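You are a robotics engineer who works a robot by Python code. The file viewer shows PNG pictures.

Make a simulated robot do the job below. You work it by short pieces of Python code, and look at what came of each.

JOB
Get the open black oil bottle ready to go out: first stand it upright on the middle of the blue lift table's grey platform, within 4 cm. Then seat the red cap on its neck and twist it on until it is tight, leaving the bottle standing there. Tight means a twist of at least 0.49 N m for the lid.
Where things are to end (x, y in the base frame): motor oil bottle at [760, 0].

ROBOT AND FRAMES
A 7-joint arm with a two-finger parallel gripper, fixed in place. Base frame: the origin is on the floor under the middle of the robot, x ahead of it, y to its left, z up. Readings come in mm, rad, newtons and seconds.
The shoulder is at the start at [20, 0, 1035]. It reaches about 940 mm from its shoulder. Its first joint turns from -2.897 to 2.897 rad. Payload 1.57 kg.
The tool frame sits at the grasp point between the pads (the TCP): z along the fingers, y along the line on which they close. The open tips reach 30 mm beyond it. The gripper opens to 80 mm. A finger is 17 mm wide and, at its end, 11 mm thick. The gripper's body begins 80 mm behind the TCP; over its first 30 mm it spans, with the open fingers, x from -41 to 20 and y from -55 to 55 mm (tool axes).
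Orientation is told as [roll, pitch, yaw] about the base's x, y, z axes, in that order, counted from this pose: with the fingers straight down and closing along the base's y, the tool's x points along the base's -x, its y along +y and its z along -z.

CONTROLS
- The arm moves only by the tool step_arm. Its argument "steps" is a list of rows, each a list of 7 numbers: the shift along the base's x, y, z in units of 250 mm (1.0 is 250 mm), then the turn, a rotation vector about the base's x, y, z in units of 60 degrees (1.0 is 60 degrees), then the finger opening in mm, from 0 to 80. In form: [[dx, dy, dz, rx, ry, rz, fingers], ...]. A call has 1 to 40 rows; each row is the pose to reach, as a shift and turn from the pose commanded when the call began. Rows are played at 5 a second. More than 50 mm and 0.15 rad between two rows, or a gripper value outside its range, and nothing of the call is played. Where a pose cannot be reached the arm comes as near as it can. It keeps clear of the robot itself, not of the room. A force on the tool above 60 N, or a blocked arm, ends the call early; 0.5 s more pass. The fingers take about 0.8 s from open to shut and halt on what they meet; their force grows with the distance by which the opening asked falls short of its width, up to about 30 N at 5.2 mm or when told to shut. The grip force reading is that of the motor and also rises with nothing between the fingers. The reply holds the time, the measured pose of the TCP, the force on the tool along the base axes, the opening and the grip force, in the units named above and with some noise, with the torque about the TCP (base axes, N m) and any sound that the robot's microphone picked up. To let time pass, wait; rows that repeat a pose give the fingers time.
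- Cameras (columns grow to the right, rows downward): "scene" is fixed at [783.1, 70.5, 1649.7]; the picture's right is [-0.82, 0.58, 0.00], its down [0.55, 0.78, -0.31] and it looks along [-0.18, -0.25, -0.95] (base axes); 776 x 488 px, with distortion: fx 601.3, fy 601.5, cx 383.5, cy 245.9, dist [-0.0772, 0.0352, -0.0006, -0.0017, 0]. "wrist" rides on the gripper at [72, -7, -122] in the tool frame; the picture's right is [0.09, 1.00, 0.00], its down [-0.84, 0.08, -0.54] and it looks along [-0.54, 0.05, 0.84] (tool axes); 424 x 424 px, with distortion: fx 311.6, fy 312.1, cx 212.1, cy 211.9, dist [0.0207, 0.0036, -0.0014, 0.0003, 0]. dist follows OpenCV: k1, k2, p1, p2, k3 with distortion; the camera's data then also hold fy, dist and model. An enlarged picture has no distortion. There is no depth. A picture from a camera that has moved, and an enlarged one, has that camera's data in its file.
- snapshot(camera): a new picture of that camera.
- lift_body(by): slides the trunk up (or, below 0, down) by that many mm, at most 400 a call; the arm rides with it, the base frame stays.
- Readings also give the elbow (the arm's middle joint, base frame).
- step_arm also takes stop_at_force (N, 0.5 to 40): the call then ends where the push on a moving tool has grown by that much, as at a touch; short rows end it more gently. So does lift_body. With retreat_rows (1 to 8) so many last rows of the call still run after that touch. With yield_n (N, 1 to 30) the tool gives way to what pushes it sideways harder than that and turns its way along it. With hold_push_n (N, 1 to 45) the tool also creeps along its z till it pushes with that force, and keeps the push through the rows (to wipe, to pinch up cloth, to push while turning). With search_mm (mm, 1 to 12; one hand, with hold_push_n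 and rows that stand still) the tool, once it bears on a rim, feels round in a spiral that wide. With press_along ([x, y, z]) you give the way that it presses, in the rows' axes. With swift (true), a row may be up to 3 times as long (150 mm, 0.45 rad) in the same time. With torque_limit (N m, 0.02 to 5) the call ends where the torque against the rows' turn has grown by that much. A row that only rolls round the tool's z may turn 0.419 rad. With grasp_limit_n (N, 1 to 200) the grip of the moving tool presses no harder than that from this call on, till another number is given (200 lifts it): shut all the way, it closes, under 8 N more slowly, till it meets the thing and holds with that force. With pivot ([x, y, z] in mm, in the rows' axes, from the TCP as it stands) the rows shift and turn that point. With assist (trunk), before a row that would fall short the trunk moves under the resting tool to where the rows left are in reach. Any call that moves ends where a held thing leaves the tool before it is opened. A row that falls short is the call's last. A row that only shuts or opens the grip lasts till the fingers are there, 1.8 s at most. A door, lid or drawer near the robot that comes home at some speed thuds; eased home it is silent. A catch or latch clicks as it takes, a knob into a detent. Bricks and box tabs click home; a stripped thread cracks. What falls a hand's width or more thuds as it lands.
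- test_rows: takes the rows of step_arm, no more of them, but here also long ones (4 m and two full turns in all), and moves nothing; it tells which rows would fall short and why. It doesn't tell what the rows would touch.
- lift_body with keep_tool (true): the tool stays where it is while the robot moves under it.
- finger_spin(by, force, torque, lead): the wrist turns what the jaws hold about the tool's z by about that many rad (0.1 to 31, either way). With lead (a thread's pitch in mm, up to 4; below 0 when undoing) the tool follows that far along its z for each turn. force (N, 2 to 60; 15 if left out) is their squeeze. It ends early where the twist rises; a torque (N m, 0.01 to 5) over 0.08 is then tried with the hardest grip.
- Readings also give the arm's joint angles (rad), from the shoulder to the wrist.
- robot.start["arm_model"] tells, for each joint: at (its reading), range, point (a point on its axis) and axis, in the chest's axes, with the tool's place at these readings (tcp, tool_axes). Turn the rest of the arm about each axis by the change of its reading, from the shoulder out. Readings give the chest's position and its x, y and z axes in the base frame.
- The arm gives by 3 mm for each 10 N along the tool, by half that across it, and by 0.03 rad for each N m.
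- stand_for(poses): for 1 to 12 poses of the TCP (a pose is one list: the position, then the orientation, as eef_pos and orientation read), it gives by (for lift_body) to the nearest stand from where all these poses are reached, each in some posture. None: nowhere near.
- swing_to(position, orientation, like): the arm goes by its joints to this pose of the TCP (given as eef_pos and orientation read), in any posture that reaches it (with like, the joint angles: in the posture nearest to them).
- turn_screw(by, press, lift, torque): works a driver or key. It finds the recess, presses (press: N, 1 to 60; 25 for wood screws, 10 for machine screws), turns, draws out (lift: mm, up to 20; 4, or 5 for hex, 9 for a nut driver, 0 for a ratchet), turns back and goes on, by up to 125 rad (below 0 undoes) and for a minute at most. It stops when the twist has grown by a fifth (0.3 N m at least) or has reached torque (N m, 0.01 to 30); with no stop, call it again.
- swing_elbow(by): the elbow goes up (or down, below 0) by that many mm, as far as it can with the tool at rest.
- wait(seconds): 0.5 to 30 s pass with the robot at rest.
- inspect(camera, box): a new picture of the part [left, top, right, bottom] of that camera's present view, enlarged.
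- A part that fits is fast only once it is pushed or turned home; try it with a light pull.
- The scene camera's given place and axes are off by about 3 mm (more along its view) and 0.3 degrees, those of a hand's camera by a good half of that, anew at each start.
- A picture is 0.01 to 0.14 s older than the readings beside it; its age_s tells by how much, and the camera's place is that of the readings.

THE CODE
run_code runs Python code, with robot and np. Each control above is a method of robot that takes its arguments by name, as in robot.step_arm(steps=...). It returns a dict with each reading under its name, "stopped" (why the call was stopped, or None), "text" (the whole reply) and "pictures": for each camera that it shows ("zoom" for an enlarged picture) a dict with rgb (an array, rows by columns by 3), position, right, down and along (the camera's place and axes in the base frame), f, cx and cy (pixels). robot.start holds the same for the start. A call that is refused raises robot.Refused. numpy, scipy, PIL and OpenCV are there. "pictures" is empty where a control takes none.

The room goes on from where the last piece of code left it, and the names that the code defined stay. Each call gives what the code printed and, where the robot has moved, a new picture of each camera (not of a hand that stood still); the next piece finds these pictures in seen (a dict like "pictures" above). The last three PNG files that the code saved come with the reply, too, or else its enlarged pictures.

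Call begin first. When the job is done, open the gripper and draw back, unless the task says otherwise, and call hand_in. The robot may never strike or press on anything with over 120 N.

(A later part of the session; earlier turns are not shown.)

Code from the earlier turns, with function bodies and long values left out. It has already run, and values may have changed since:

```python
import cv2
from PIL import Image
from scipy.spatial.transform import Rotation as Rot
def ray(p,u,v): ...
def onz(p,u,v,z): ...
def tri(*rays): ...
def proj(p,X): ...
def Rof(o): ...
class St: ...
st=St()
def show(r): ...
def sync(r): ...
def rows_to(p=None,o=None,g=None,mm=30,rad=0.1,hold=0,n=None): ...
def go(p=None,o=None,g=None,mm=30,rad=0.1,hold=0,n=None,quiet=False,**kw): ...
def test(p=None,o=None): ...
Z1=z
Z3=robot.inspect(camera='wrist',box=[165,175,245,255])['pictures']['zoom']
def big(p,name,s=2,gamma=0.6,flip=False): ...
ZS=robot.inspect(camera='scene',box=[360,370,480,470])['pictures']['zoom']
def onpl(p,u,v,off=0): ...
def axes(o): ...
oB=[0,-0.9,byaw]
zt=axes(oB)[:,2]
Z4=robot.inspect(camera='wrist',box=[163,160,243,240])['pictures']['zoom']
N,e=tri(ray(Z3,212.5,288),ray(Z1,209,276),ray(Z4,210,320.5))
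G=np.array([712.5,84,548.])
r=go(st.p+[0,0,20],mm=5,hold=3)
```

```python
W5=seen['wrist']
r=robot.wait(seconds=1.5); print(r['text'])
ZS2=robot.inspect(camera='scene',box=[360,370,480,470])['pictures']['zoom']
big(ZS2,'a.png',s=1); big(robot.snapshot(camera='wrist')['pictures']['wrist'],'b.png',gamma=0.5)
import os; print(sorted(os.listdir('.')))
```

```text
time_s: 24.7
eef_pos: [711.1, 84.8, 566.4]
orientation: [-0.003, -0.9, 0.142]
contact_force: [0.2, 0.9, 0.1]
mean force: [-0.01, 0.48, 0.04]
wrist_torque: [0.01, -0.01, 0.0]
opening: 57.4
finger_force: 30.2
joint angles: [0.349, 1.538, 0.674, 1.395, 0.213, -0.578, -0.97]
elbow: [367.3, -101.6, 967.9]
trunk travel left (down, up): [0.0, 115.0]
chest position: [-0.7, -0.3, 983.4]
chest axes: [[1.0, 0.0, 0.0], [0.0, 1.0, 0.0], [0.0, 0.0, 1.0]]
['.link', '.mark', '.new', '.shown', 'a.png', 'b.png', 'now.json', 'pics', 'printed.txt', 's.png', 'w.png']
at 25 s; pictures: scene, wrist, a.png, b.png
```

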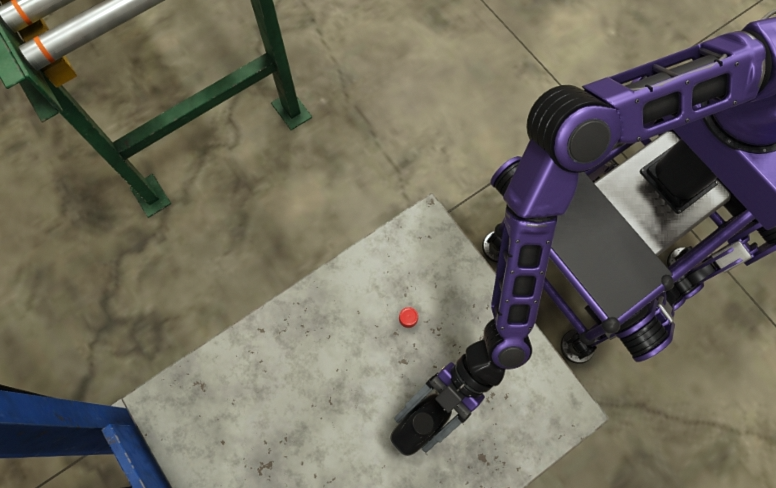

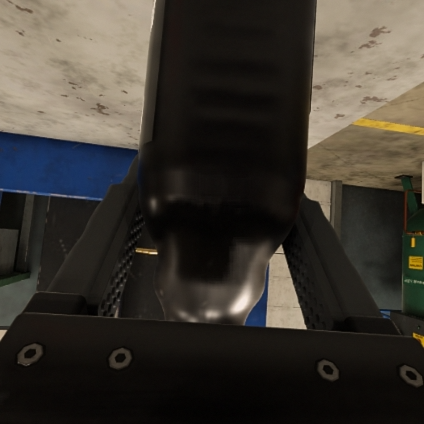

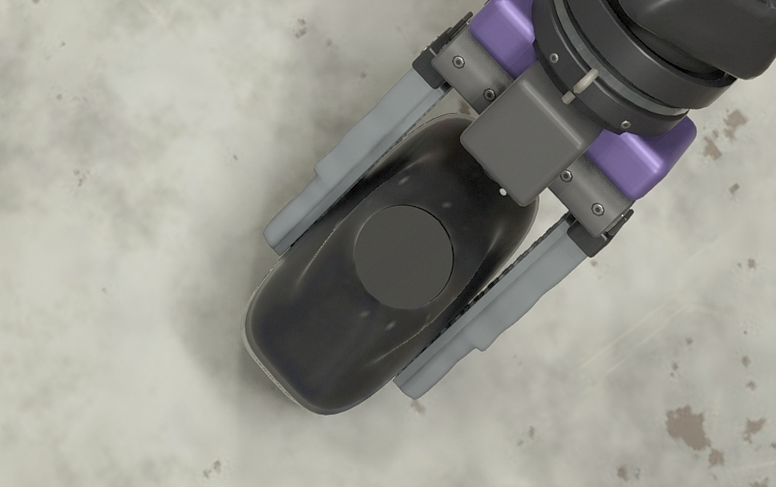

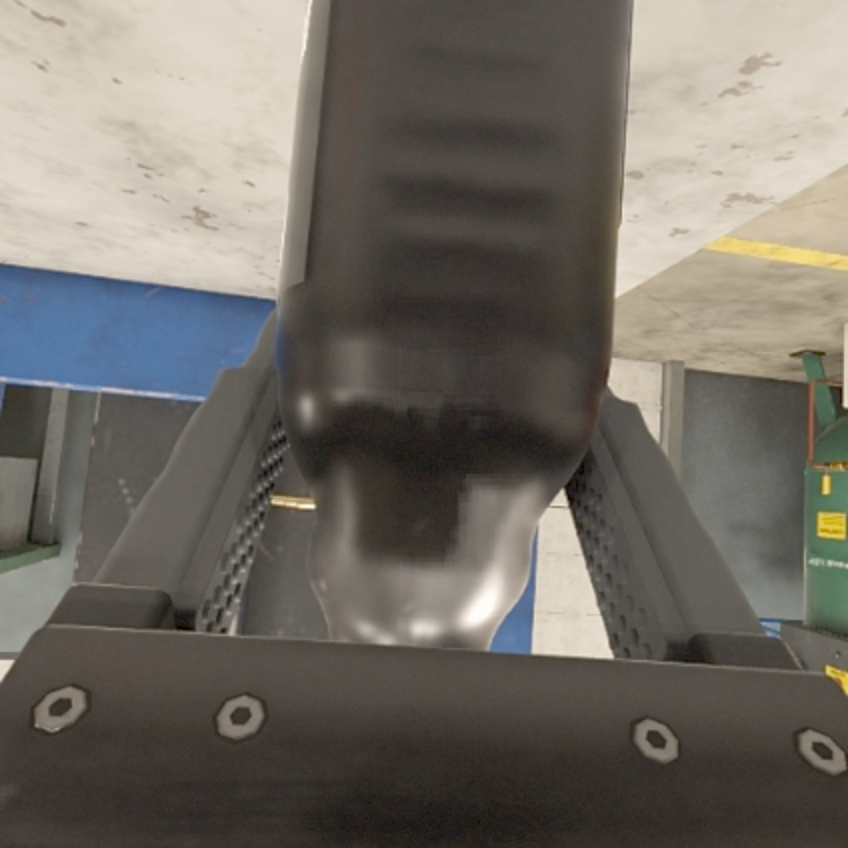

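```python
p0=st.p.copy()
r=go(p0+[0,0,-10],mm=2,stop_at_force=3); print(r['text'])
r=robot.wait(seconds=0.5); show(r); print(r['mean force'])
```

```text
{'time_s': 25.8, 'eef_pos': [711.1, 84.9, 566.4], 'orientation': [-0.006, -0.902, 0.144], 'contact_force': [0.2, -0.3, 0.5], 'wrist_torque': [-0.05, 0.02, -0.03], 'opening': 57.4, 'finger_force': 30.3, 'stopped': "stopped in row 3: the force on the tool changed by as much as was asked; the commanded pose now lies on the row's line, as far along as the tool got"}
time_s: 25.8
eef_pos: [711.1, 84.9, 566.4]
orientation: [-0.006, -0.902, 0.144]
contact_force: [0.2, -0.3, 0.5]
wrist_torque: [-0.05, 0.02, -0.03]
opening: 57.4
finger_force: 30.3
joint angles: [0.347, 1.538, 0.672, 1.395, 0.215, -0.578, -0.97]
elbow: [366.7, -101.5, 969.0]
joints allow a turn about the tool's z of: [4.887, -4.887]
trunk travel left (down, up): [1.0, 116.0]
chest position: [-0.7, -0.3, 983.4]
chest axes: [[1.0, 0.0, 0.0], [0.0, 1.0, 0.0], [0.0, 0.0, 1.0]]
stopped in row 3: the force on the tool changed by as much as was asked; the commanded pose now lies on the row's line, as far along as the tool got
{'time_s': 26.3, 'eef_pos': [711.1, 85.0, 566.3], 'orientation': [-0.006, -0.9, 0.145], 'contact_force': [0.6, 1.3, 2.2], 'wrist_torque': [-0.09, 0.02, -0.02], 'opening': 57.4, 'finger_force': 29.9, 'stopped': None}
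[-0.26, 1.01, 1.61]
at 26 s; pictures: scene, wrist
```

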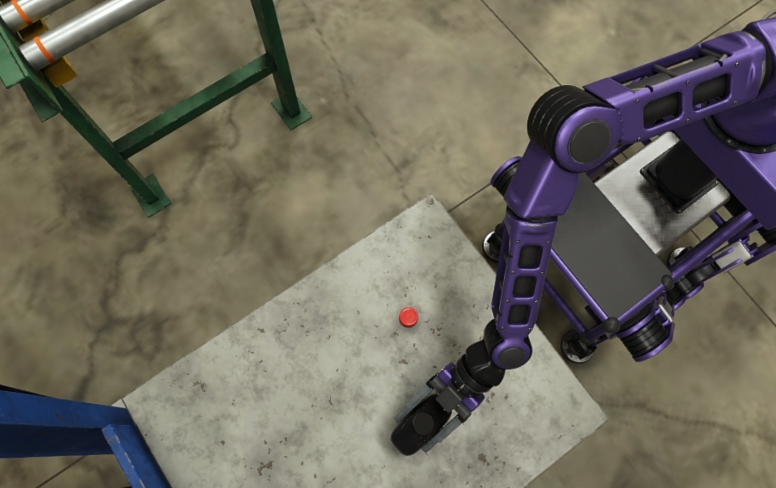

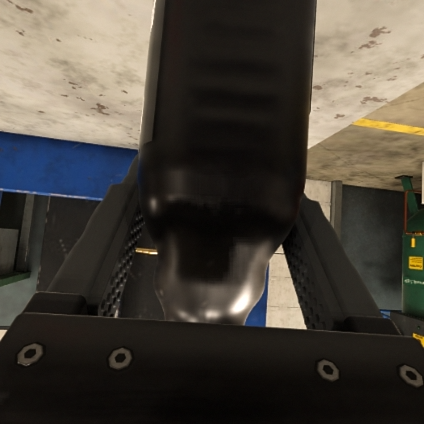

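```python
go(g=72,hold=2)
go([712,85,546],oB,mm=8,hold=2)
go(g=60,hold=1)
r=go(g=0,hold=5)
W6=robot.snapshot(camera='wrist')['pictures']['wrist']
for i in range(5):
    r=go(st.p+[0,0,1.5],n=1,quiet=True); print(r['time_s'],r['eef_pos'],r['contact_force'],r['wrist_torque'],r['opening'],r['finger_force'],r['stopped'],r['chest position'])
r=robot.wait(seconds=1); print(r['text'])
big(W6,'a.png',gamma=0.5); big(robot.snapshot(camera='wrist')['pictures']['wrist'],'b.png',gamma=0.5)
```

```text
{'time_s': 27.2, 'eef_pos': [713.0, 84.4, 565.9], 'orientation': [-0.007, -0.9, 0.145], 'contact_force': [0.1, 0.3, -0.4], 'wrist_torque': [-0.02, -0.06, 0.01], 'opening': 72.7, 'finger_force': 0.0, 'stopped': None}
{'time_s': 28.6, 'eef_pos': [713.7, 84.7, 546.4], 'orientation': [0.005, -0.9, 0.138], 'contact_force': [-0.5, 0.5, 0.1], 'wrist_torque': [0.01, 0.04, -0.02], 'opening': 72.7, 'finger_force': 0.1, 'stopped': None}
{'time_s': 29.3, 'eef_pos': [713.7, 84.6, 546.4], 'orientation': [0.005, -0.9, 0.138], 'contact_force': [-0.4, -0.7, 0.2], 'wrist_torque': [0.0, -0.01, -0.02], 'opening': 60.3, 'finger_force': 0.0, 'stopped': None}
{'time_s': 30.9, 'eef_pos': [713.7, 85.0, 546.5], 'orientation': [-0.001, -0.899, 0.14], 'contact_force': [-0.9, 0.4, -0.6], 'wrist_torque': [-0.02, -0.01, 0.0], 'opening': 57.4, 'finger_force': 30.1, 'stopped': None}
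31.3 [713.7, 85.0, 546.5] [0.0, -0.5, -2.7] [-0.04, -0.08, 0.01] 57.4 30.6 None [-0.5, -0.3, 983.4]
31.9 [713.3, 84.7, 546.9] [0.1, -0.5, -5.9] [0.0, 0.01, 0.0] 57.4 29.8 None [-0.4, -0.3, 983.3]
32.3 [713.5, 84.6, 548.5] [0.5, -0.4, -4.6] [0.02, 0.0, -0.04] 57.4 30.3 None [-0.4, -0.3, 983.4]
33.0 [714.0, 85.1, 550.0] [0.2, -0.1, -5.1] [-0.03, 0.0, 0.01] 57.4 29.5 None [-0.4, -0.3, 983.4]
34.3 [713.0, 84.2, 554.4] [0.1, 0.2, -6.2] [-0.01, 0.0, 0.02] 57.4 30.2 None [-0.4, -0.3, 983.4]
time_s: 35.3
eef_pos: [713.9, 85.5, 553.6]
orientation: [0.003, -0.899, 0.139]
contact_force: [0.2, -0.2, -5.9]
mean force: [-0.23, 0.19, -5.87]
wrist_torque: [0.0, 0.01, 0.0]
opening: 57.4
finger_force: 29.7
joint angles: [0.34, 1.567, 0.665, 1.36, 0.187, -0.565, -0.951]
elbow: [367.1, -98.8, 956.0]
trunk travel left (down, up): [1.0, 116.0]
chest position: [-0.4, -0.3, 983.4]
chest axes: [[1.0, 0.0, -0.0004], [0.0, 1.0, -0.0001], [0.0004, 0.0001, 1.0]]
at 35 s; pictures: scene, wrist, a.png, b.png
```

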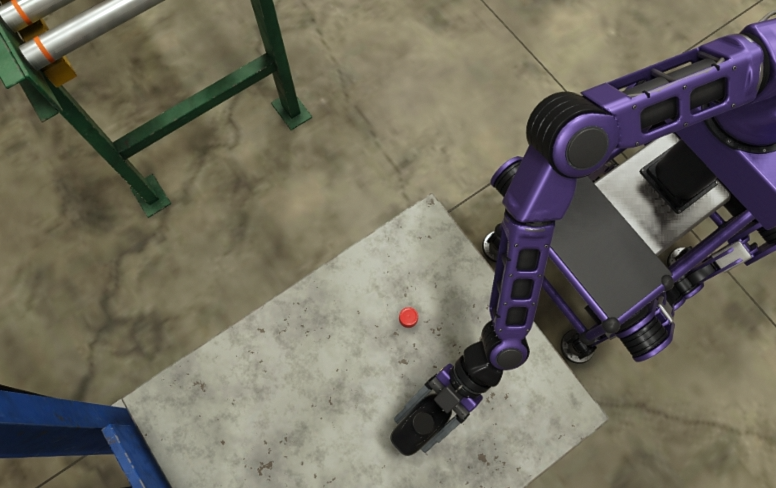

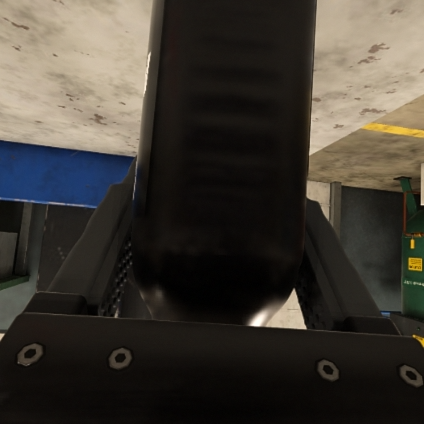

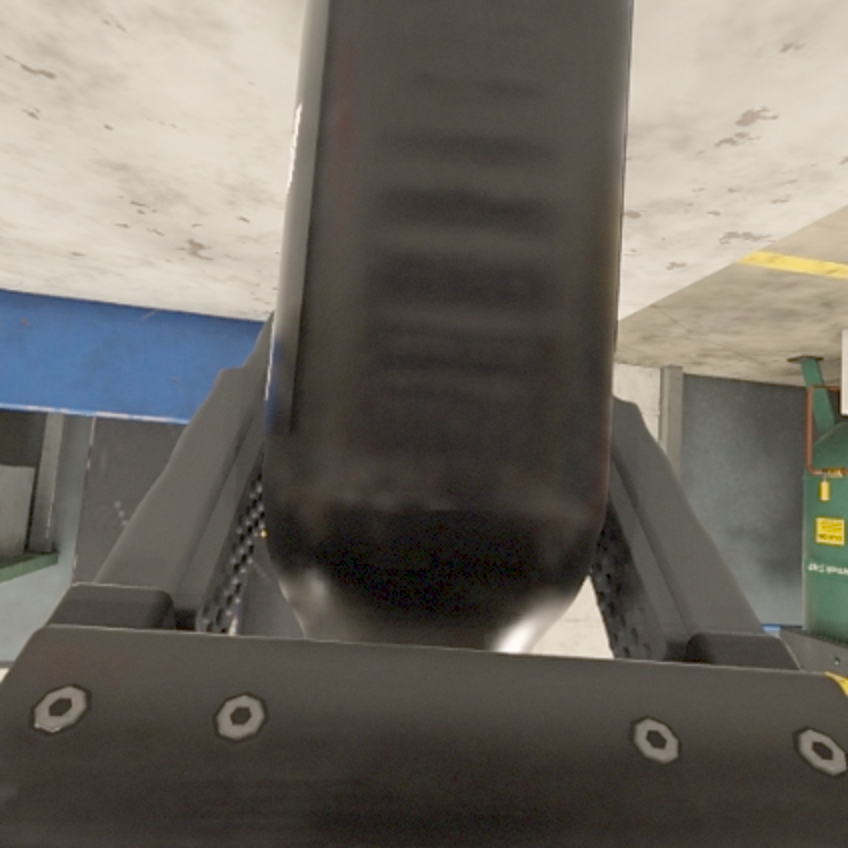

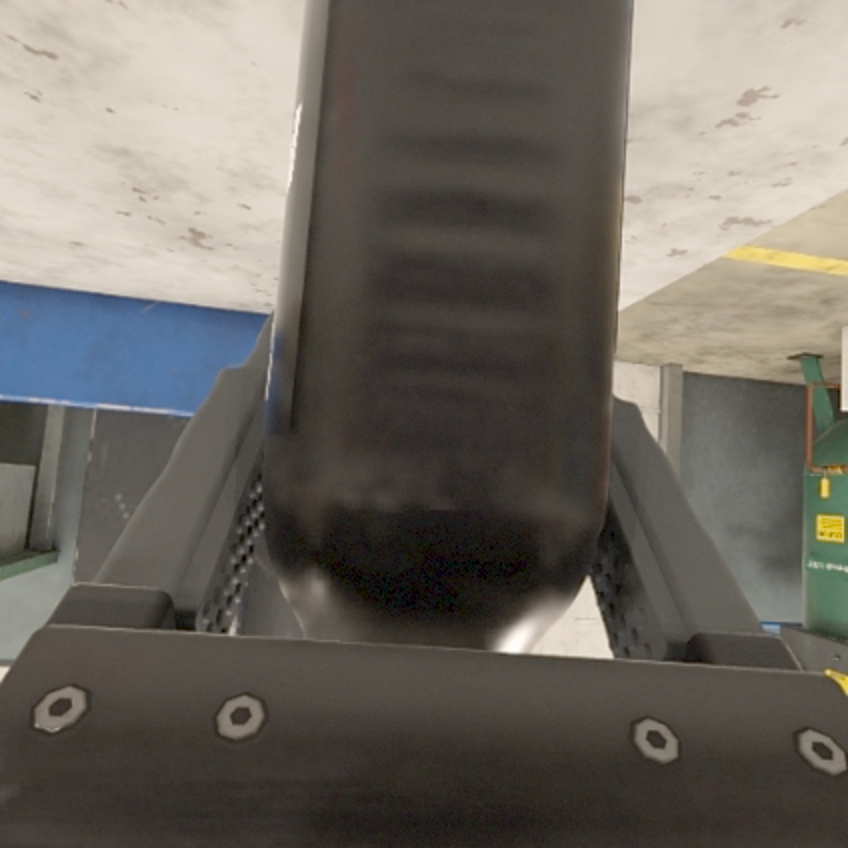

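```python
pa=st.p.copy(); pb=np.array([745.5,0,pa[2]+1])
def smooth(p,n,o=None,hold=0,**kw):
    p=np.array(p,float); R=st.R if o is None else Rof(o)
    d=p-st.p; rv=(R*st.R.inv()).as_rotvec()
    s=[(1-np.cos(np.pi*i/n))/2 for i in range(1,n+1)]+[1]*hold
    rows=[[float(x) for x in list(d*k/250)+list(rv*k/(np.pi/3))+[st.g]] for k in s]
    r=robot.step_arm(steps=rows,**kw); st.last=r
    if r['stopped']: sync(r)
    else: st.p=p; st.R=R
    show(r); print(r.get('mean force')); return r
r=smooth((pa+pb)/2,20,hold=3)
if r['mean force'][2]<-4.5 and not r['stopped']:
    r=smooth(pb,20,hold=3)
```

```text
{'time_s': 40.0, 'eef_pos': [729.1, 42.3, 554.2], 'orientation': [0.003, -0.899, 0.139], 'contact_force': [-0.6, 0.2, -5.9], 'wrist_torque': [-0.01, -0.03, -0.01], 'opening': 57.4, 'finger_force': 30.0, 'stopped': None}
[0.34, 0.01, -5.63]
{'time_s': 44.7, 'eef_pos': [747.9, -1.4, 556.0], 'orientation': [0.003, -0.899, 0.139], 'contact_force': [-0.4, 0.2, -6.2], 'wrist_torque': [0.0, -0.03, 0.02], 'opening': 57.4, 'finger_force': 30.0, 'stopped': None}
[0.06, -0.33, -5.92]
at 45 s; pictures: scene, wrist
```

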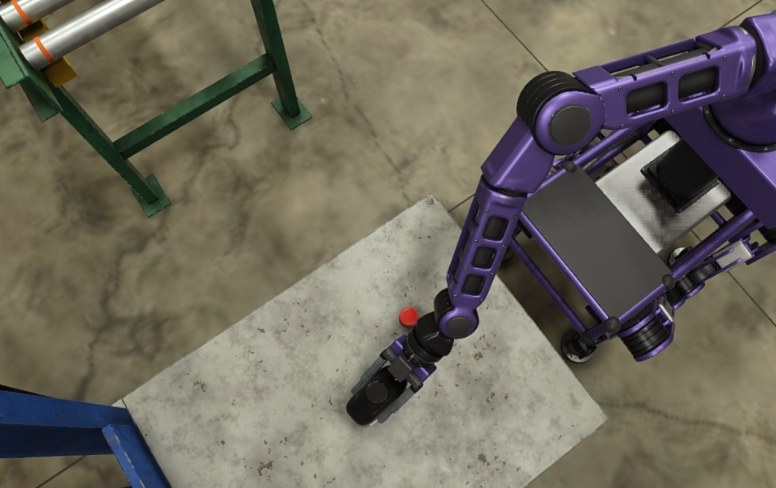

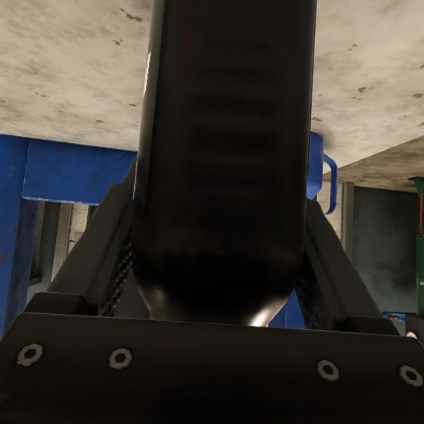

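```python
r=go(st.p+[0,0,-13],mm=0.8,stop_at_force=5)
r=robot.wait(seconds=0.6); print(r['eef_pos'],r['mean force'])
```

```text
{'time_s': 48.1, 'eef_pos': [747.1, -0.7, 545.1], 'orientation': [0.001, -0.899, 0.141], 'contact_force': [-0.6, -1.0, -3.7], 'wrist_torque': [-0.05, -0.03, 0.01], 'opening': 57.4, 'finger_force': 30.4, 'stopped': "stopped in row 14: the force on the tool changed by as much as was asked; the commanded pose now lies on the row's line, as far along as the tool got"}
[747.1, -0.7, 545.1] [-0.57, -0.11, -3.54]
at 49 s; pictures: scene, wrist
```

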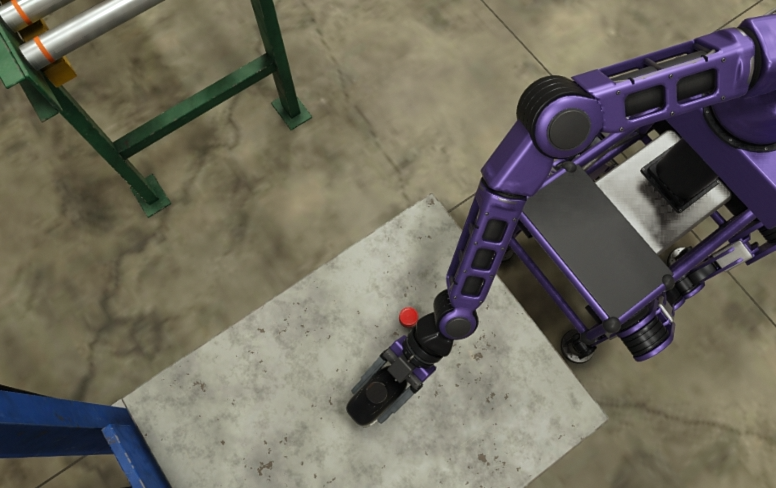

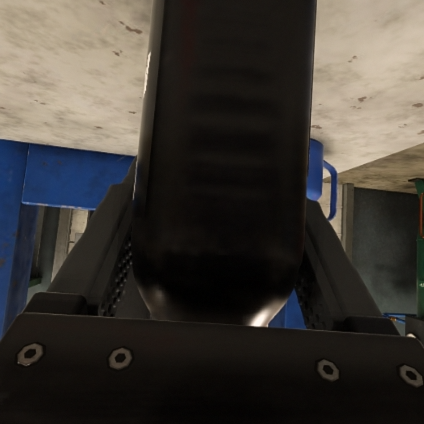

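```python
r=go(st.p+[0,0,-1],n=2,hold=2); print(r['mean force'])
go(g=62,hold=2); go(g=80,hold=2)
r=go(st.p-125*zt,mm=15,hold=3,stop_at_force=6)
Z5=robot.inspect(camera='wrist',box=[163,160,243,240])['pictures']['zoom']; big(Z5,'a.png')
ZS3=robot.inspect(camera='scene',box=[317,347,437,437])['pictures']['zoom']; big(ZS3,'b.png',s=1)
```

```text
{'time_s': 49.6, 'eef_pos': [747.1, -0.6, 545.1], 'orientation': [0.001, -0.899, 0.141], 'contact_force': [-1.1, -0.7, -4.2], 'wrist_torque': [-0.05, 0.01, -0.02], 'opening': 57.4, 'finger_force': 30.1, 'stopped': None}
[-0.46, -0.35, -3.99]
{'time_s': 51.3, 'eef_pos': [746.4, 0.3, 543.0], 'orientation': [0.001, -0.899, 0.141], 'contact_force': [0.1, -0.4, 0.3], 'wrist_torque': [0.05, 0.02, 0.0], 'opening': 62.3, 'finger_force': 0.0, 'stopped': None}
{'time_s': 52.3, 'eef_pos': [746.4, 0.4, 543.1], 'orientation': [0.001, -0.899, 0.141], 'contact_force': [0.2, 0.0, 0.1], 'wrist_torque': [0.02, 0.01, -0.01], 'opening': 80.2, 'finger_force': 0.0, 'stopped': None}
{'time_s': 58.1, 'eef_pos': [649.9, -14.6, 620.5], 'orientation': [0.001, -0.899, 0.141], 'contact_force': [-0.5, -0.7, -0.3], 'wrist_torque': [-0.01, -0.02, 0.0], 'opening': 80.2, 'finger_force': 0.0, 'stopped': None}
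at 58 s; pictures: scene, wrist, a.png, b.png
```

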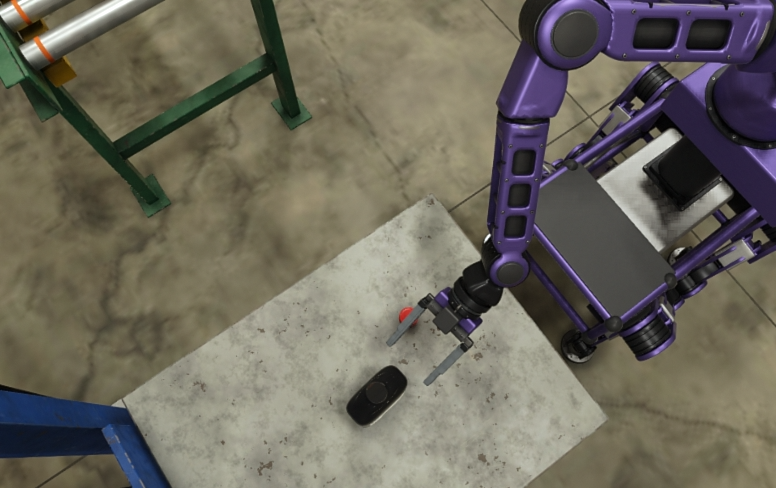

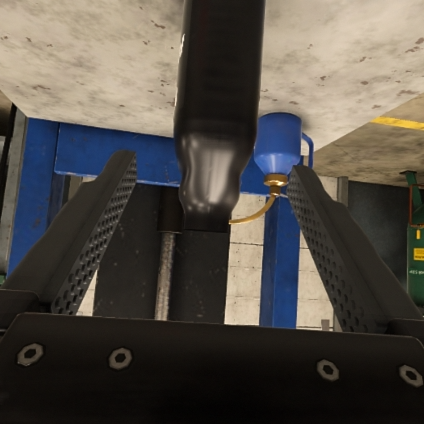

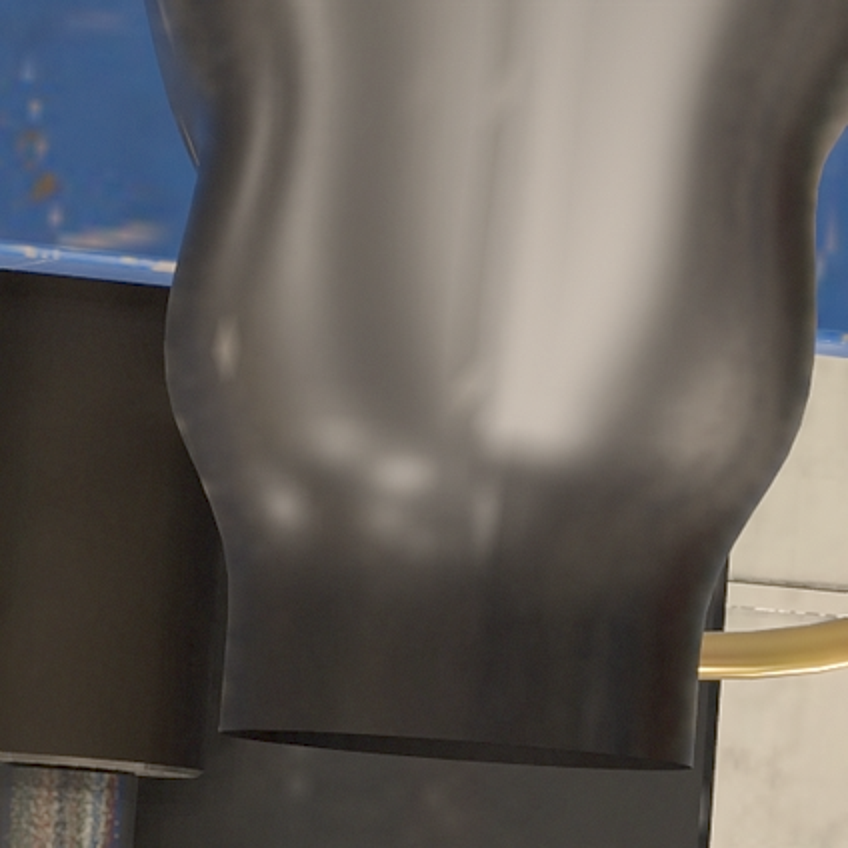

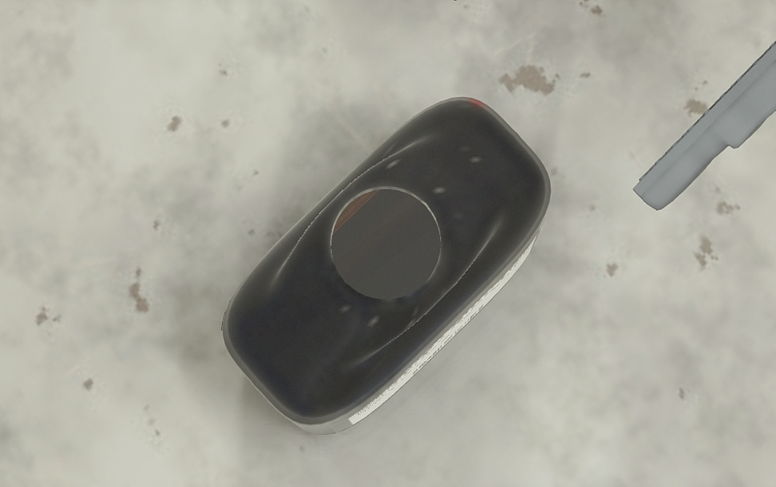

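```python
N0=np.array([745.,0,631.])
print(onz(ZS3,386,243,631), onz(ZS,399,254,631))
views=[]
def look(X,half=45,cam='wrist'):
    s=robot.snapshot(camera=cam); w=s['pictures'][cam]
    u,v=proj(w,X)[0]
    u=np.clip(u,half,w['rgb'].shape[1]-half-1); v=np.clip(v,half,w['rgb'].shape[0]-half-1)
    r=robot.inspect(camera=cam,box=[int(u-half),int(v-half),int(u-half)+2*half,int(v-half)+2*half])
    z=r['pictures']['zoom']; z=dict(z); z['eef']=r.get('eef_pos',s.get('eef_pos')); z['ori']=r.get('orientation',s.get('orientation'))
    return z
T=0.45
go([660,-10,700],[0,-0.6,0.1])
for a in [0,0.9,-0.9]:
    d=np.array([np.cos(a),np.sin(a),0])
    r=go(N0-25*d+[0,0,55],[0,-T,a],hold=3)
    print(r['joint angles'],r['elbow'])
    z=look(N0); 
    if z['eef'] is None: z['eef']=r['eef_pos']; z['ori']=r['orientation']
    views.append(z)
def mosaic(ims,name,gamma=0.55):
    a=np.hstack([(255*(i/255.)**gamma).astype(np.uint8) for i in ims]); Image.fromarray(a).save(name)
mosaic([v['rgb'] for v in views],'a.png')
```

```text
[748.838   2.97  631.   ] [715.788  86.601 631.   ]
{'time_s': 59.5, 'eef_pos': [658.8, -9.6, 700.7], 'orientation': [0.004, -0.6, 0.103], 'contact_force': [0.0, -0.6, 0.1], 'wrist_torque': [-0.01, 0.0, 0.01], 'opening': 80.2, 'finger_force': 0.1, 'stopped': None}
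{'time_s': 60.9, 'eef_pos': [719.7, 1.4, 686.6], 'orientation': [0.005, -0.448, -0.002], 'contact_force': [0.2, 0.1, -0.5], 'wrist_torque': [0.01, -0.02, 0.01], 'opening': 80.2, 'finger_force': 0.2, 'stopped': None}
[-0.237, 1.164, -0.405, 1.281, 0.897, 0.398, -0.63] [355.9, 68.2, 1110.3]
{'time_s': 63.4, 'eef_pos': [728.8, -20.5, 685.4], 'orientation': [0.001, -0.449, 0.902], 'contact_force': [0.6, 0.6, -0.1], 'wrist_torque': [-0.02, 0.0, 0.0], 'opening': 80.2, 'finger_force': 0.2, 'stopped': None}
[0.105, 1.271, -0.094, 0.948, 0.682, 0.801, -1.478] [371.8, -40.3, 1069.5]
{'time_s': 67.7, 'eef_pos': [730.1, 19.8, 686.0], 'orientation': [-0.001, -0.448, -0.899], 'contact_force': [-0.1, 0.8, -0.1], 'wrist_torque': [-0.03, -0.02, 0.02], 'opening': 80.2, 'finger_force': 0.1, 'stopped': None}
[-0.546, 1.489, -1.018, 0.948, 0.817, 0.836, 0.789] [343.2, 160.6, 1008.0]
at 68 s; pictures: scene, wrist, a.png
```

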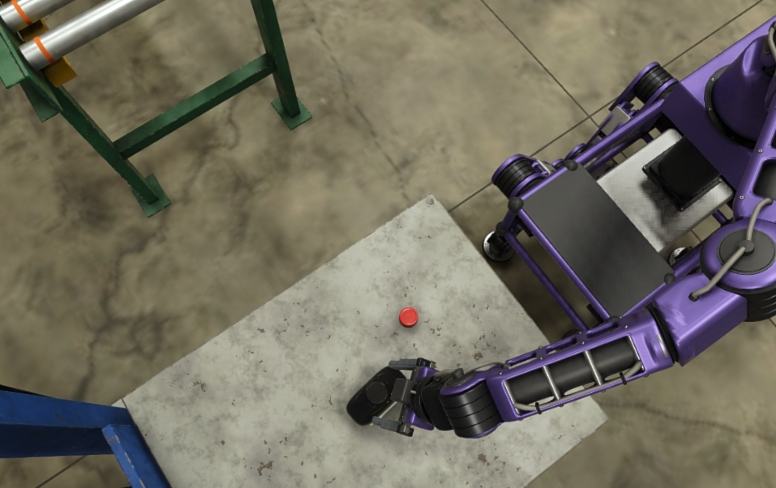

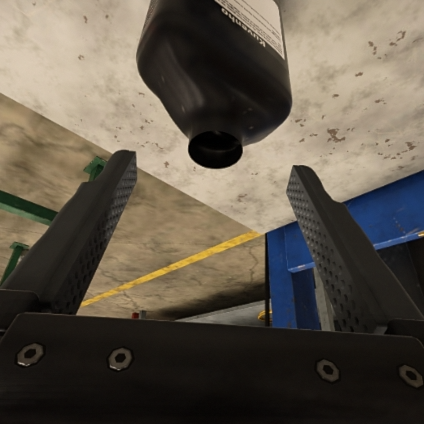

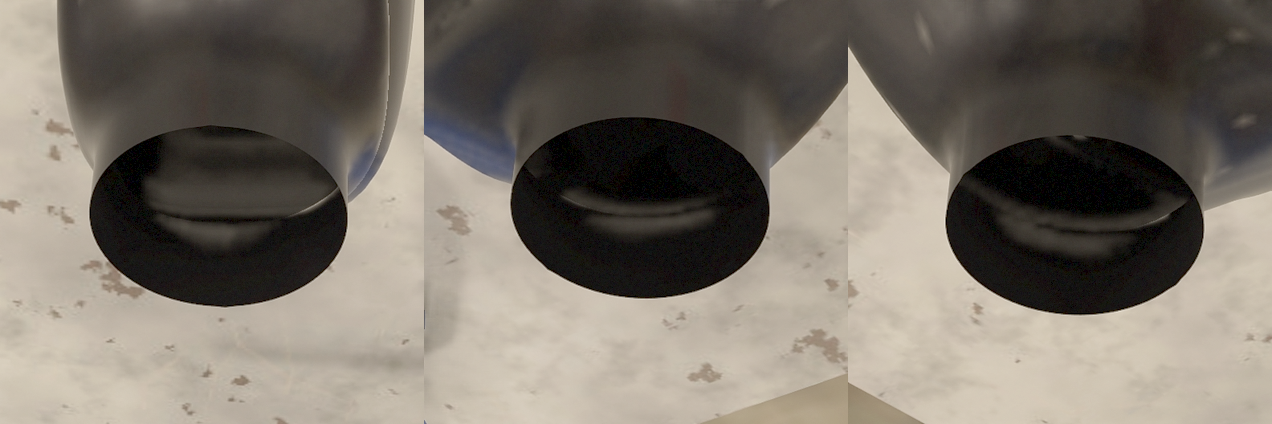

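```python
from scipy.optimize import least_squares
from scipy.ndimage import map_coordinates, gaussian_filter
def edge_pts(img,ell,sign=1,w=7,angs=None,chan=None):
    (cx,cy),(a,b),th=ell
    g=gaussian_filter((img.mean(2)/255.)**0.5 if chan is None else chan,0.8)
    out=[]
    for t in (np.linspace(0,2*np.pi,72,endpoint=False) if angs is None else angs):
        p=np.array([a*np.cos(t),b*np.sin(t)]); n=np.array([b*np.cos(t),a*np.sin(t)]); n/=np.linalg.norm(n)
        Rm=np.array([[np.cos(th),-np.sin(th)],[np.sin(th),np.cos(th)]]); p=Rm@p+[cx,cy]; n=Rm@n
        s=np.arange(-w,w+.01,0.25); q=p+s[:,None]*n
        v=map_coordinates(g,[q[:,1],q[:,0]],order=1,mode='nearest'); d=np.gradient(v)*sign
        i=np.argmax(d)
        if 1<i<len(s)-2 and d[i]>0.003: out.append(q[i])
    return np.array(out)
ells=[((218.5,216),(129,90),0.05),((216.5,207),(129,90),0.05),((227,224.5),(129,89),0.05)]
for v,e in zip(views,ells): v['pts']=edge_pts(v['rgb'],e); print(len(v['pts']))
def corr(p,dt,dr):
    q=dict(p); A=np.stack([p['right'],p['down'],p['along']],1)
    u,_,vt=np.linalg.svd(A);A=u@vt
    q['position']=np.array(p['position'])+A@dt; B=A@Rot.from_rotvec(dr).as_matrix()
    q['right'],q['down'],q['along']=B.T; return q
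def rays(p,pts):
    x=(pts[:,0]-p['cx'])/p['f'];y=(pts[:,1]-p['cy'])/p['f']
    return x[:,None]*p['right']+y[:,None]*p['down']+p['along']
def circ_res(p,pts,C,r):
    w=rays(p,pts); X=p['position']+w*((C[2]-p['position'][2])/w[:,2])[:,None]
    return np.linalg.norm(X[:,:2]-C[:2],axis=1)-r
def ends_res(p,uv,C):
    o,w=ray(p,*uv); d=C-o; return d-w*(d@w)
def f(x,prior=1):
    C=x[:3];r=x[3];dt=x[4:7];dr=x[7:10]; No=x[10:13]
    res=[circ_res(corr(v,dt,dr),v['pts'],C,r)/0.1/np.sqrt(len(v['pts'])/6) for v in views]
    res.append(ends_res(corr(Z5,dt,dr),(456.5/2-.25,749.5/2-.25),C)/0.3)
    for p,uv in [(Z3,(212.5,288)),(Z1,(209,276)),(Z4,(210,320.5))]: res.append(ends_res(corr(p,dt,dr),uv,No)/0.5)
    res.append([(No[2]-C[2])/0.1])
    res+= [dt/1.7*prior,dr/0.003*prior]
    return np.concatenate(res)
x0=np.r_[N0,17.1,np.zeros(6),712,84,631]
for pr in [1000,1,0.3]:
    s=least_squares(f,x0,args=(pr,),loss='soft_l1'); print(pr,s.x[:7],s.x[7:10]*1000,s.x[10:],s.cost)
    if pr==1: cal=s.x.copy()
for v in views:
    for c in [v,corr(v,cal[4:7],cal[7:10])]:
        s=least_squares(lambda x:circ_res(c,v['pts'],x,cal[3]),N0,loss='soft_l1',f_scale=0.1); print(s.x,np.median(abs(s.fun)),end=' | ')
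    print()
```

```text
72
72
72
1000 [745.656   0.269 631.681  16.918  -0.001  -0.     -0.   ] [ 0. -0. -0.] [711.919  83.697 631.693] 379.4368133762562
1 [746.026  -1.558 632.169  16.906  -1.749   0.414  -0.228] [ 0.972 -1.972 -0.532] [712.729  81.472 632.173] 40.10189152338661
0.3 [746.035  -1.563 633.457  16.975  -1.3     2.177  -1.795] [ 3.386 -4.578 -0.506] [713.027  81.272 633.461] 39.030515573272716
[745.994   0.656 631.326] 0.026939179344191544 | [746.131  -1.485 631.678] 0.027351904902914725 | 
[744.6    -0.032 631.532] 0.01998977592725737 | [746.364  -1.259 631.898] 0.021295224945276914 | 
[747.333   0.265 632.418] 0.028191932663688135 | [745.75   -1.164 632.778] 0.02189594515294324 |
at 68 s; pictures: none, as the robot has not moved
```

```python
NK=np.array([746.1,-1.4,632.1]); RN=16.91
def C_(p): return corr(p,cal[4:7],cal[7:10])
go([690,0,720],[0,-T,-0.6])
go([590,-98,680],[0,-T,0])
C0=np.array([599.,-100,436])
cv=[]
for a in [0,-0.7]:
    d=np.array([np.cos(a),np.sin(a),0])
    r=go(C0-25*d+[0,0,60],[0,-T,a],hold=3); print(r['joint angles'],r['elbow'])
    cv.append(look(C0-[0,0,8],half=50))
mosaic([v['rgb'] for v in cv],'a.png',gamma=1)
```

```text
{'time_s': 68.9, 'eef_pos': [689.2, 0.3, 720.2], 'orientation': [0.007, -0.449, -0.598], 'contact_force': [0.2, 0.9, 0.3], 'wrist_torque': [0.03, -0.01, 0.03], 'opening': 80.2, 'finger_force': 0.0, 'stopped': None}
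{'time_s': 70.9, 'eef_pos': [591.1, -96.7, 681.5], 'orientation': [0.002, -0.448, -0.003], 'contact_force': [-0.3, 0.1, 1.3], 'wrist_torque': [-0.01, 0.02, -0.01], 'opening': 80.2, 'finger_force': 0.0, 'stopped': None}
{'time_s': 73.0, 'eef_pos': [575.0, -99.9, 495.0], 'orientation': [0.002, -0.448, -0.005], 'contact_force': [-0.7, 0.3, 0.3], 'wrist_torque': [0.01, -0.03, -0.04], 'opening': 80.2, 'finger_force': 0.0, 'stopped': None}
[0.513, 1.428, 0.363, 1.56, 0.529, -0.276, -1.066] [342.4, -164.3, 1017.0]
{'time_s': 75.1, 'eef_pos': [578.4, -83.1, 496.3], 'orientation': [0.01, -0.45, -0.704], 'contact_force': [0.3, -0.6, -0.2], 'wrist_torque': [0.01, 0.03, -0.04], 'opening': 80.2, 'finger_force': 0.0, 'stopped': None}
[0.326, 1.442, 0.36, 1.494, 1.138, -0.553, -0.845] [367.7, -106.1, 1013.5]
at 75 s; pictures: scene, wrist, a.png
```

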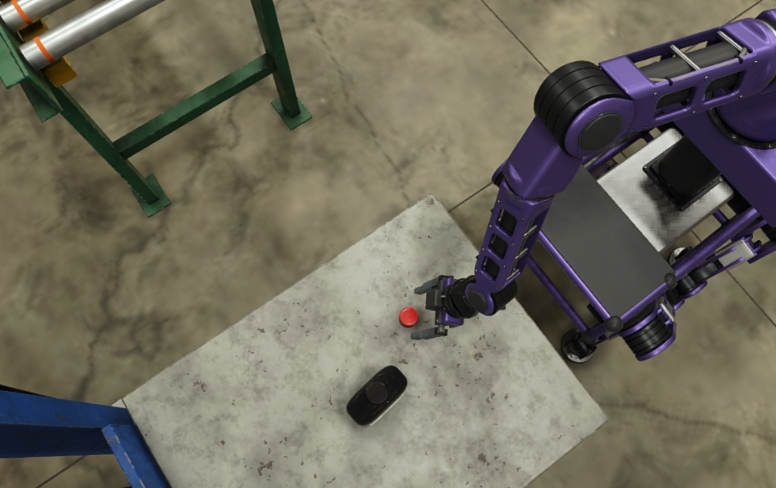

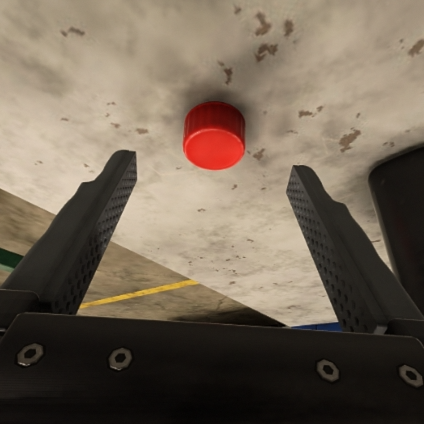

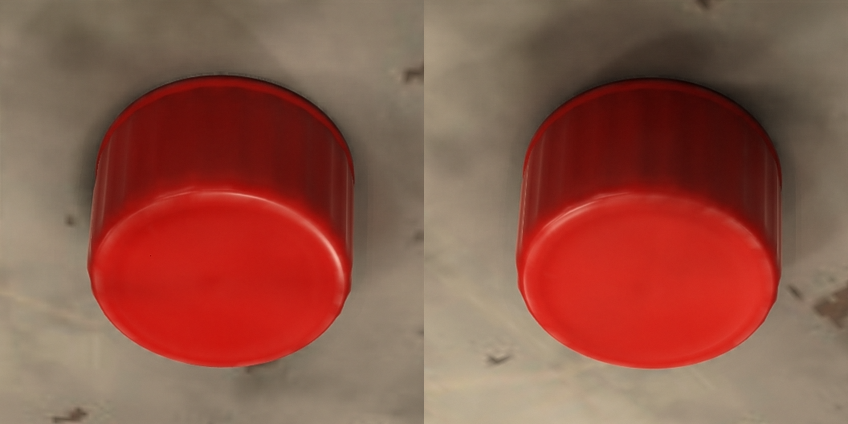

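```python
def redcont(img):
    a=img.astype(float); s=(a[...,0]-(a[...,1]+a[...,2])/2)/(a.sum(2)/3+15)
    m=(gaussian_filter(s,0.7)>0.62).astype(np.uint8)
    c=max(cv2.findContours(m,cv2.RETR_EXTERNAL,cv2.CHAIN_APPROX_NONE)[0],key=cv2.contourArea)[:,0].astype(float)
    return c
tt=np.linspace(0,2*np.pi,120,endpoint=False)
def cap_pts(B,prof,tilt=(0,0)):
    P=np.vstack([np.c_[r*np.cos(tt),r*np.sin(tt),np.full_like(tt,h)] for r,h in prof])
    return Rot.from_rotvec([tilt[0],tilt[1],0]).apply(P)+B
def pin(p,X):
    X=X-p['position']; z=X@p['along']; return np.c_[p['f']*(X@p['right'])/z+p['cx'],p['f']*(X@p['down'])/z+p['cy']]
DA=np.linspace(0,2*np.pi,72,endpoint=False); D=np.c_[np.cos(DA),np.sin(DA)]
def sup(P): return (P@D.T).max(0)
for v in cv: v['sup']=sup(redcont(v['rgb']))+0.5
def prof_(rb,rt,h): return [(rb,0),(rt,h-1.5),(rt-1.5,h)]
def f(x): return np.concatenate([sup(pin(C_(v),cap_pts(x[:3],prof_(*x[3:6]))))-v['sup'] for v in cv])
s=least_squares(f,[599,-100,415,20,19.5,21],loss='soft_l1'); print(s.x,np.std(s.fun)); CB=s.x[:3].copy(); PROF=prof_(*s.x[3:6]); CH=s.x[5]
ims=[]
for v in cv:
    im=v['rgb'].copy()
    for u,w in pin(C_(v),cap_pts(CB,PROF))[::2]: cv2.circle(im,(int(round(u)),int(round(w))),1,(0,255,0),-1)
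    ims.append(im)
mosaic(ims,'a.png',1)
for v in cv:
    s=least_squares(lambda x:sup(pin(C_(v),cap_pts(x,PROF)))-v['sup'],CB); print(s.x)
```

```text
[ 599.1   -100.744  421.737   19.84    19.051   22.107] 0.6862442282833243
[ 599.066 -100.775  421.933]
[ 599.089 -100.767  421.585]
at 75 s; pictures: a.png
```

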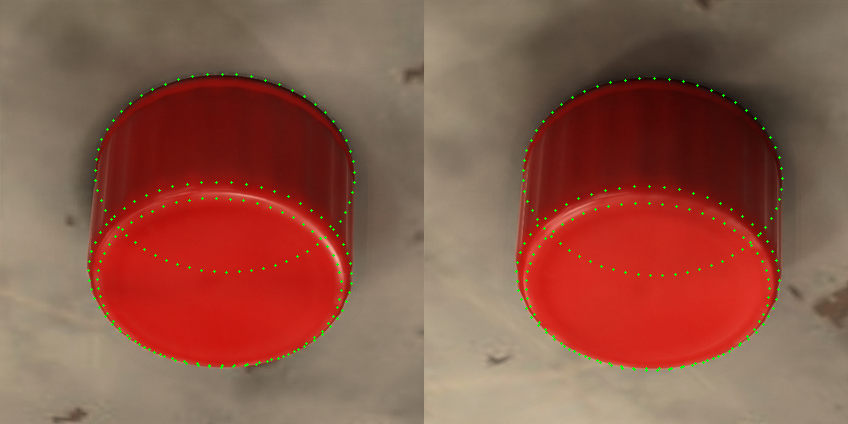

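```python
oC=[0,-T,0]; A=axes(oC)
Pg=CB-A@np.array([4.5,0,34.3]); print(Pg)
go(Pg+[0,0,35],oC,g=60,hold=2)
r=go(Pg+[0,0,5],mm=8,hold=2,stop_at_force=3)
r=go(Pg+[0,0,-12],mm=1,stop_at_force=2.5)
def low(r):
    A=axes(r['orientation']); return np.array(r['eef_pos'])+A@np.array([8.5,0,30])
print('lowest tip corner',low(r)); Ptouch=np.array(r['eef_pos'])
```

```text
[ 588.233 -100.744  454.58 ]
{'time_s': 77.0, 'eef_pos': [586.9, -100.3, 488.5], 'orientation': [0.0, -0.449, 0.002], 'contact_force': [-0.3, 0.3, -0.7], 'wrist_torque': [-0.01, -0.01, -0.02], 'opening': 60.0, 'finger_force': 0.1, 'stopped': None}
{'time_s': 78.8, 'eef_pos': [587.5, -100.6, 458.9], 'orientation': [0.002, -0.449, 0.001], 'contact_force': [0.3, 0.5, -0.4], 'wrist_torque': [0.03, -0.03, 0.01], 'opening': 60.0, 'finger_force': 0.1, 'stopped': None}
{'time_s': 81.7, 'eef_pos': [589.7, -100.4, 451.0], 'orientation': [0.0, -0.449, 0.001], 'contact_force': [-0.4, -0.1, 0.7], 'wrist_torque': [0.04, -0.06, 0.0], 'opening': 60.0, 'finger_force': 0.1, 'stopped': "stopped in row 12: the force on the tool changed by as much as was asked; the commanded pose now lies on the row's line, as far along as the tool got"}
lowest tip corner [ 595.064 -100.395  420.284]
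at 82 s; pictures: scene, wrist
```

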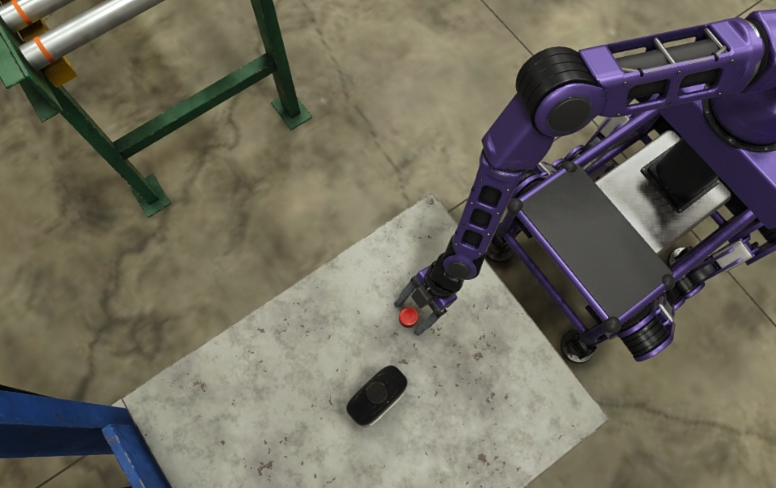

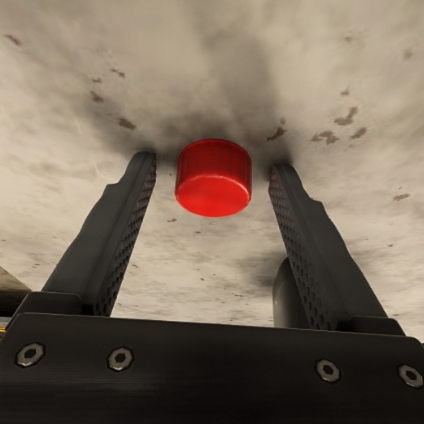

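```python
r=go([588.5,-100.7,454.2],oC,n=2,hold=3)
def fitcap(z,B0,tilt=False):
    z['sup']=sup(redcont(z['rgb']))+0.5
    s=least_squares(lambda x:sup(pin(C_(z),cap_pts(x[:3],PROF,x[3:5] if tilt else (0,0))))-z['sup'],np.r_[B0,0,0] if tilt else B0,loss='soft_l1')
    return s.x,np.std(s.fun)
def intool(z,X): return axes(z['ori']).T@(X-np.array(z['eef']))
def look2(X,half=55):
    z=look(X,half)
    if z['eef'] is None: z['eef']=st.last['eef_pos']; z['ori']=st.last['orientation']; print('(pose from last move)')
    return z
z=look2(CB+[0,0,11]); x,e=fitcap(z,CB); print(x,e,intool(z,x))
go(g=46,hold=2)
r=go(g=0,hold=5)
z2=look2(CB+[0,0,11]); x,e=fitcap(z2,CB); print(x,e,intool(z2,x))
mosaic([z['rgb'],z2['rgb']],'a.png',0.8)
```

```text
{'time_s': 82.7, 'eef_pos': [587.8, -101.5, 453.3], 'orientation': [0.002, -0.449, 0.001], 'contact_force': [0.8, -0.6, 0.2], 'wrist_torque': [0.0, 0.03, -0.02], 'opening': 60.0, 'finger_force': 0.1, 'stopped': None}
(pose from last move)
[ 599.695 -100.609  420.766] 0.4726947250131565 [ 3.405  0.81  34.474]
{'time_s': 83.7, 'eef_pos': [587.8, -101.5, 453.2], 'orientation': [0.002, -0.449, 0.001], 'contact_force': [0.6, -0.3, 0.2], 'wrist_torque': [-0.01, -0.02, 0.01], 'opening': 46.1, 'finger_force': 0.2, 'stopped': None}
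{'time_s': 85.3, 'eef_pos': [587.9, -101.5, 453.2], 'orientation': [0.002, -0.449, 0.001], 'contact_force': [0.5, -0.6, 0.5], 'wrist_torque': [-0.02, 0.0, 0.02], 'opening': 38.6, 'finger_force': 30.3, 'stopped': None}
(pose from last move)
[ 599.61  -101.654  420.948] 2.1202559712403897 [ 3.45  -0.234 34.137]
at 85 s; pictures: scene, wrist, a.png
```

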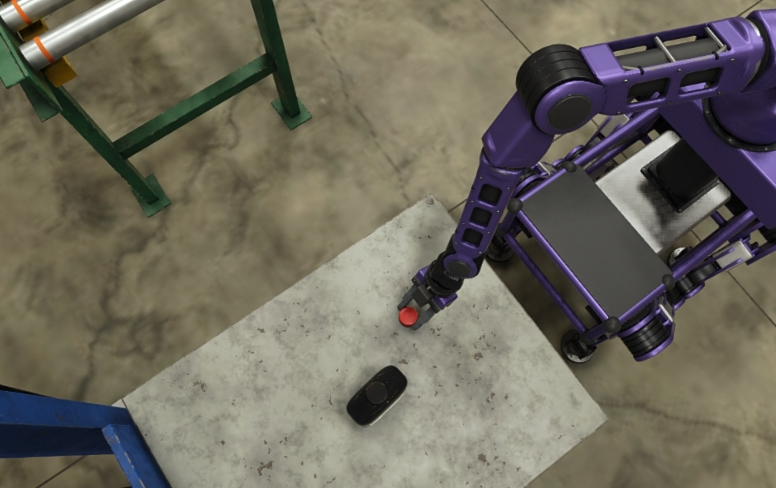

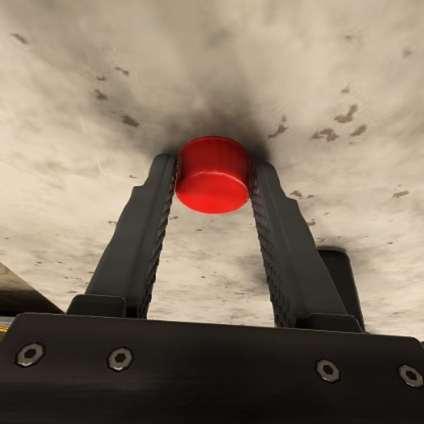

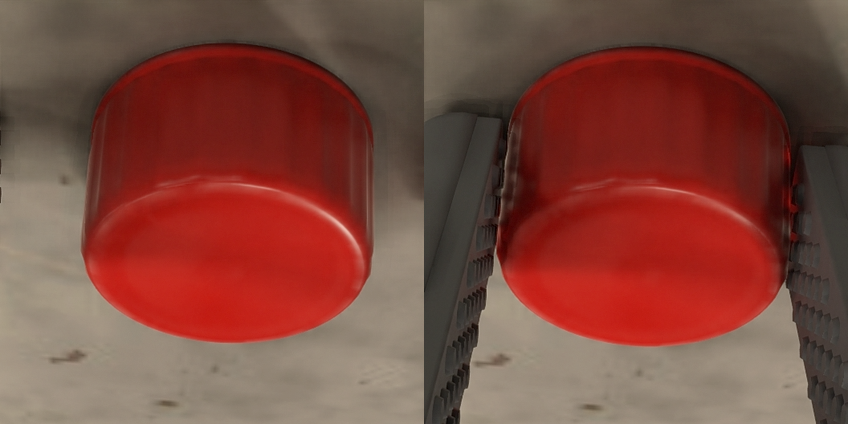

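```python
CT=np.array([3.4,-0.1,34.4])   # cap bottom centre in tool frame
def capnow(r=None):
    r=r or st.last; return np.array(r['eef_pos'])+axes(r['orientation'])@CT
r=go(st.p+[0,0,-8],mm=0.7,stop_at_force=15); print(r['text'].splitlines()[-1])
r=go(st.p+[0,0,6],mm=1.5,hold=2)
r=go(st.p+[0,0,30],mm=6,hold=3)
z3=look2(capnow()+[0,0,11]); x,e=fitcap(z3,capnow()); print(x,e,intool(z3,x))
mosaic([z2['rgb'],z3['rgb']],'a.png',0.8); print(z2['cx'],z2['cy'],z3['cx'],z3['cy'])
```

```text
{'time_s': 88.0, 'eef_pos': [587.3, -101.2, 453.2], 'orientation': [0.0, -0.449, 0.002], 'contact_force': [-1.3, -0.3, 3.0], 'wrist_torque': [-0.01, -0.03, 0.0], 'opening': 38.6, 'finger_force': 29.7, 'stopped': "stopped in row 11: the force on the tool changed by as much as was asked; the commanded pose now lies on the row's line, as far along as the tool got"}
stopped in row 11: the force on the tool changed by as much as was asked; the commanded pose now lies on the row's line, as far along as the tool got
{'time_s': 89.2, 'eef_pos': [585.9, -101.4, 459.0], 'orientation': [0.002, -0.449, 0.001], 'contact_force': [1.0, 0.3, 0.4], 'wrist_torque': [-0.02, 0.01, -0.02], 'opening': 38.6, 'finger_force': 29.7, 'stopped': None}
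{'time_s': 90.9, 'eef_pos': [586.6, -100.2, 489.5], 'orientation': [0.002, -0.449, 0.001], 'contact_force': [0.0, -0.3, -0.6], 'wrist_torque': [0.05, 0.0, 0.0], 'opening': 38.6, 'finger_force': 30.0, 'stopped': None}
(pose from last move)
[ 599.111 -102.619  455.958] 1.5564858232472156 [ 3.29  -2.503 35.642]
216.1 338.1 208.4 334.4
at 91 s; pictures: scene, wrist, a.png
```

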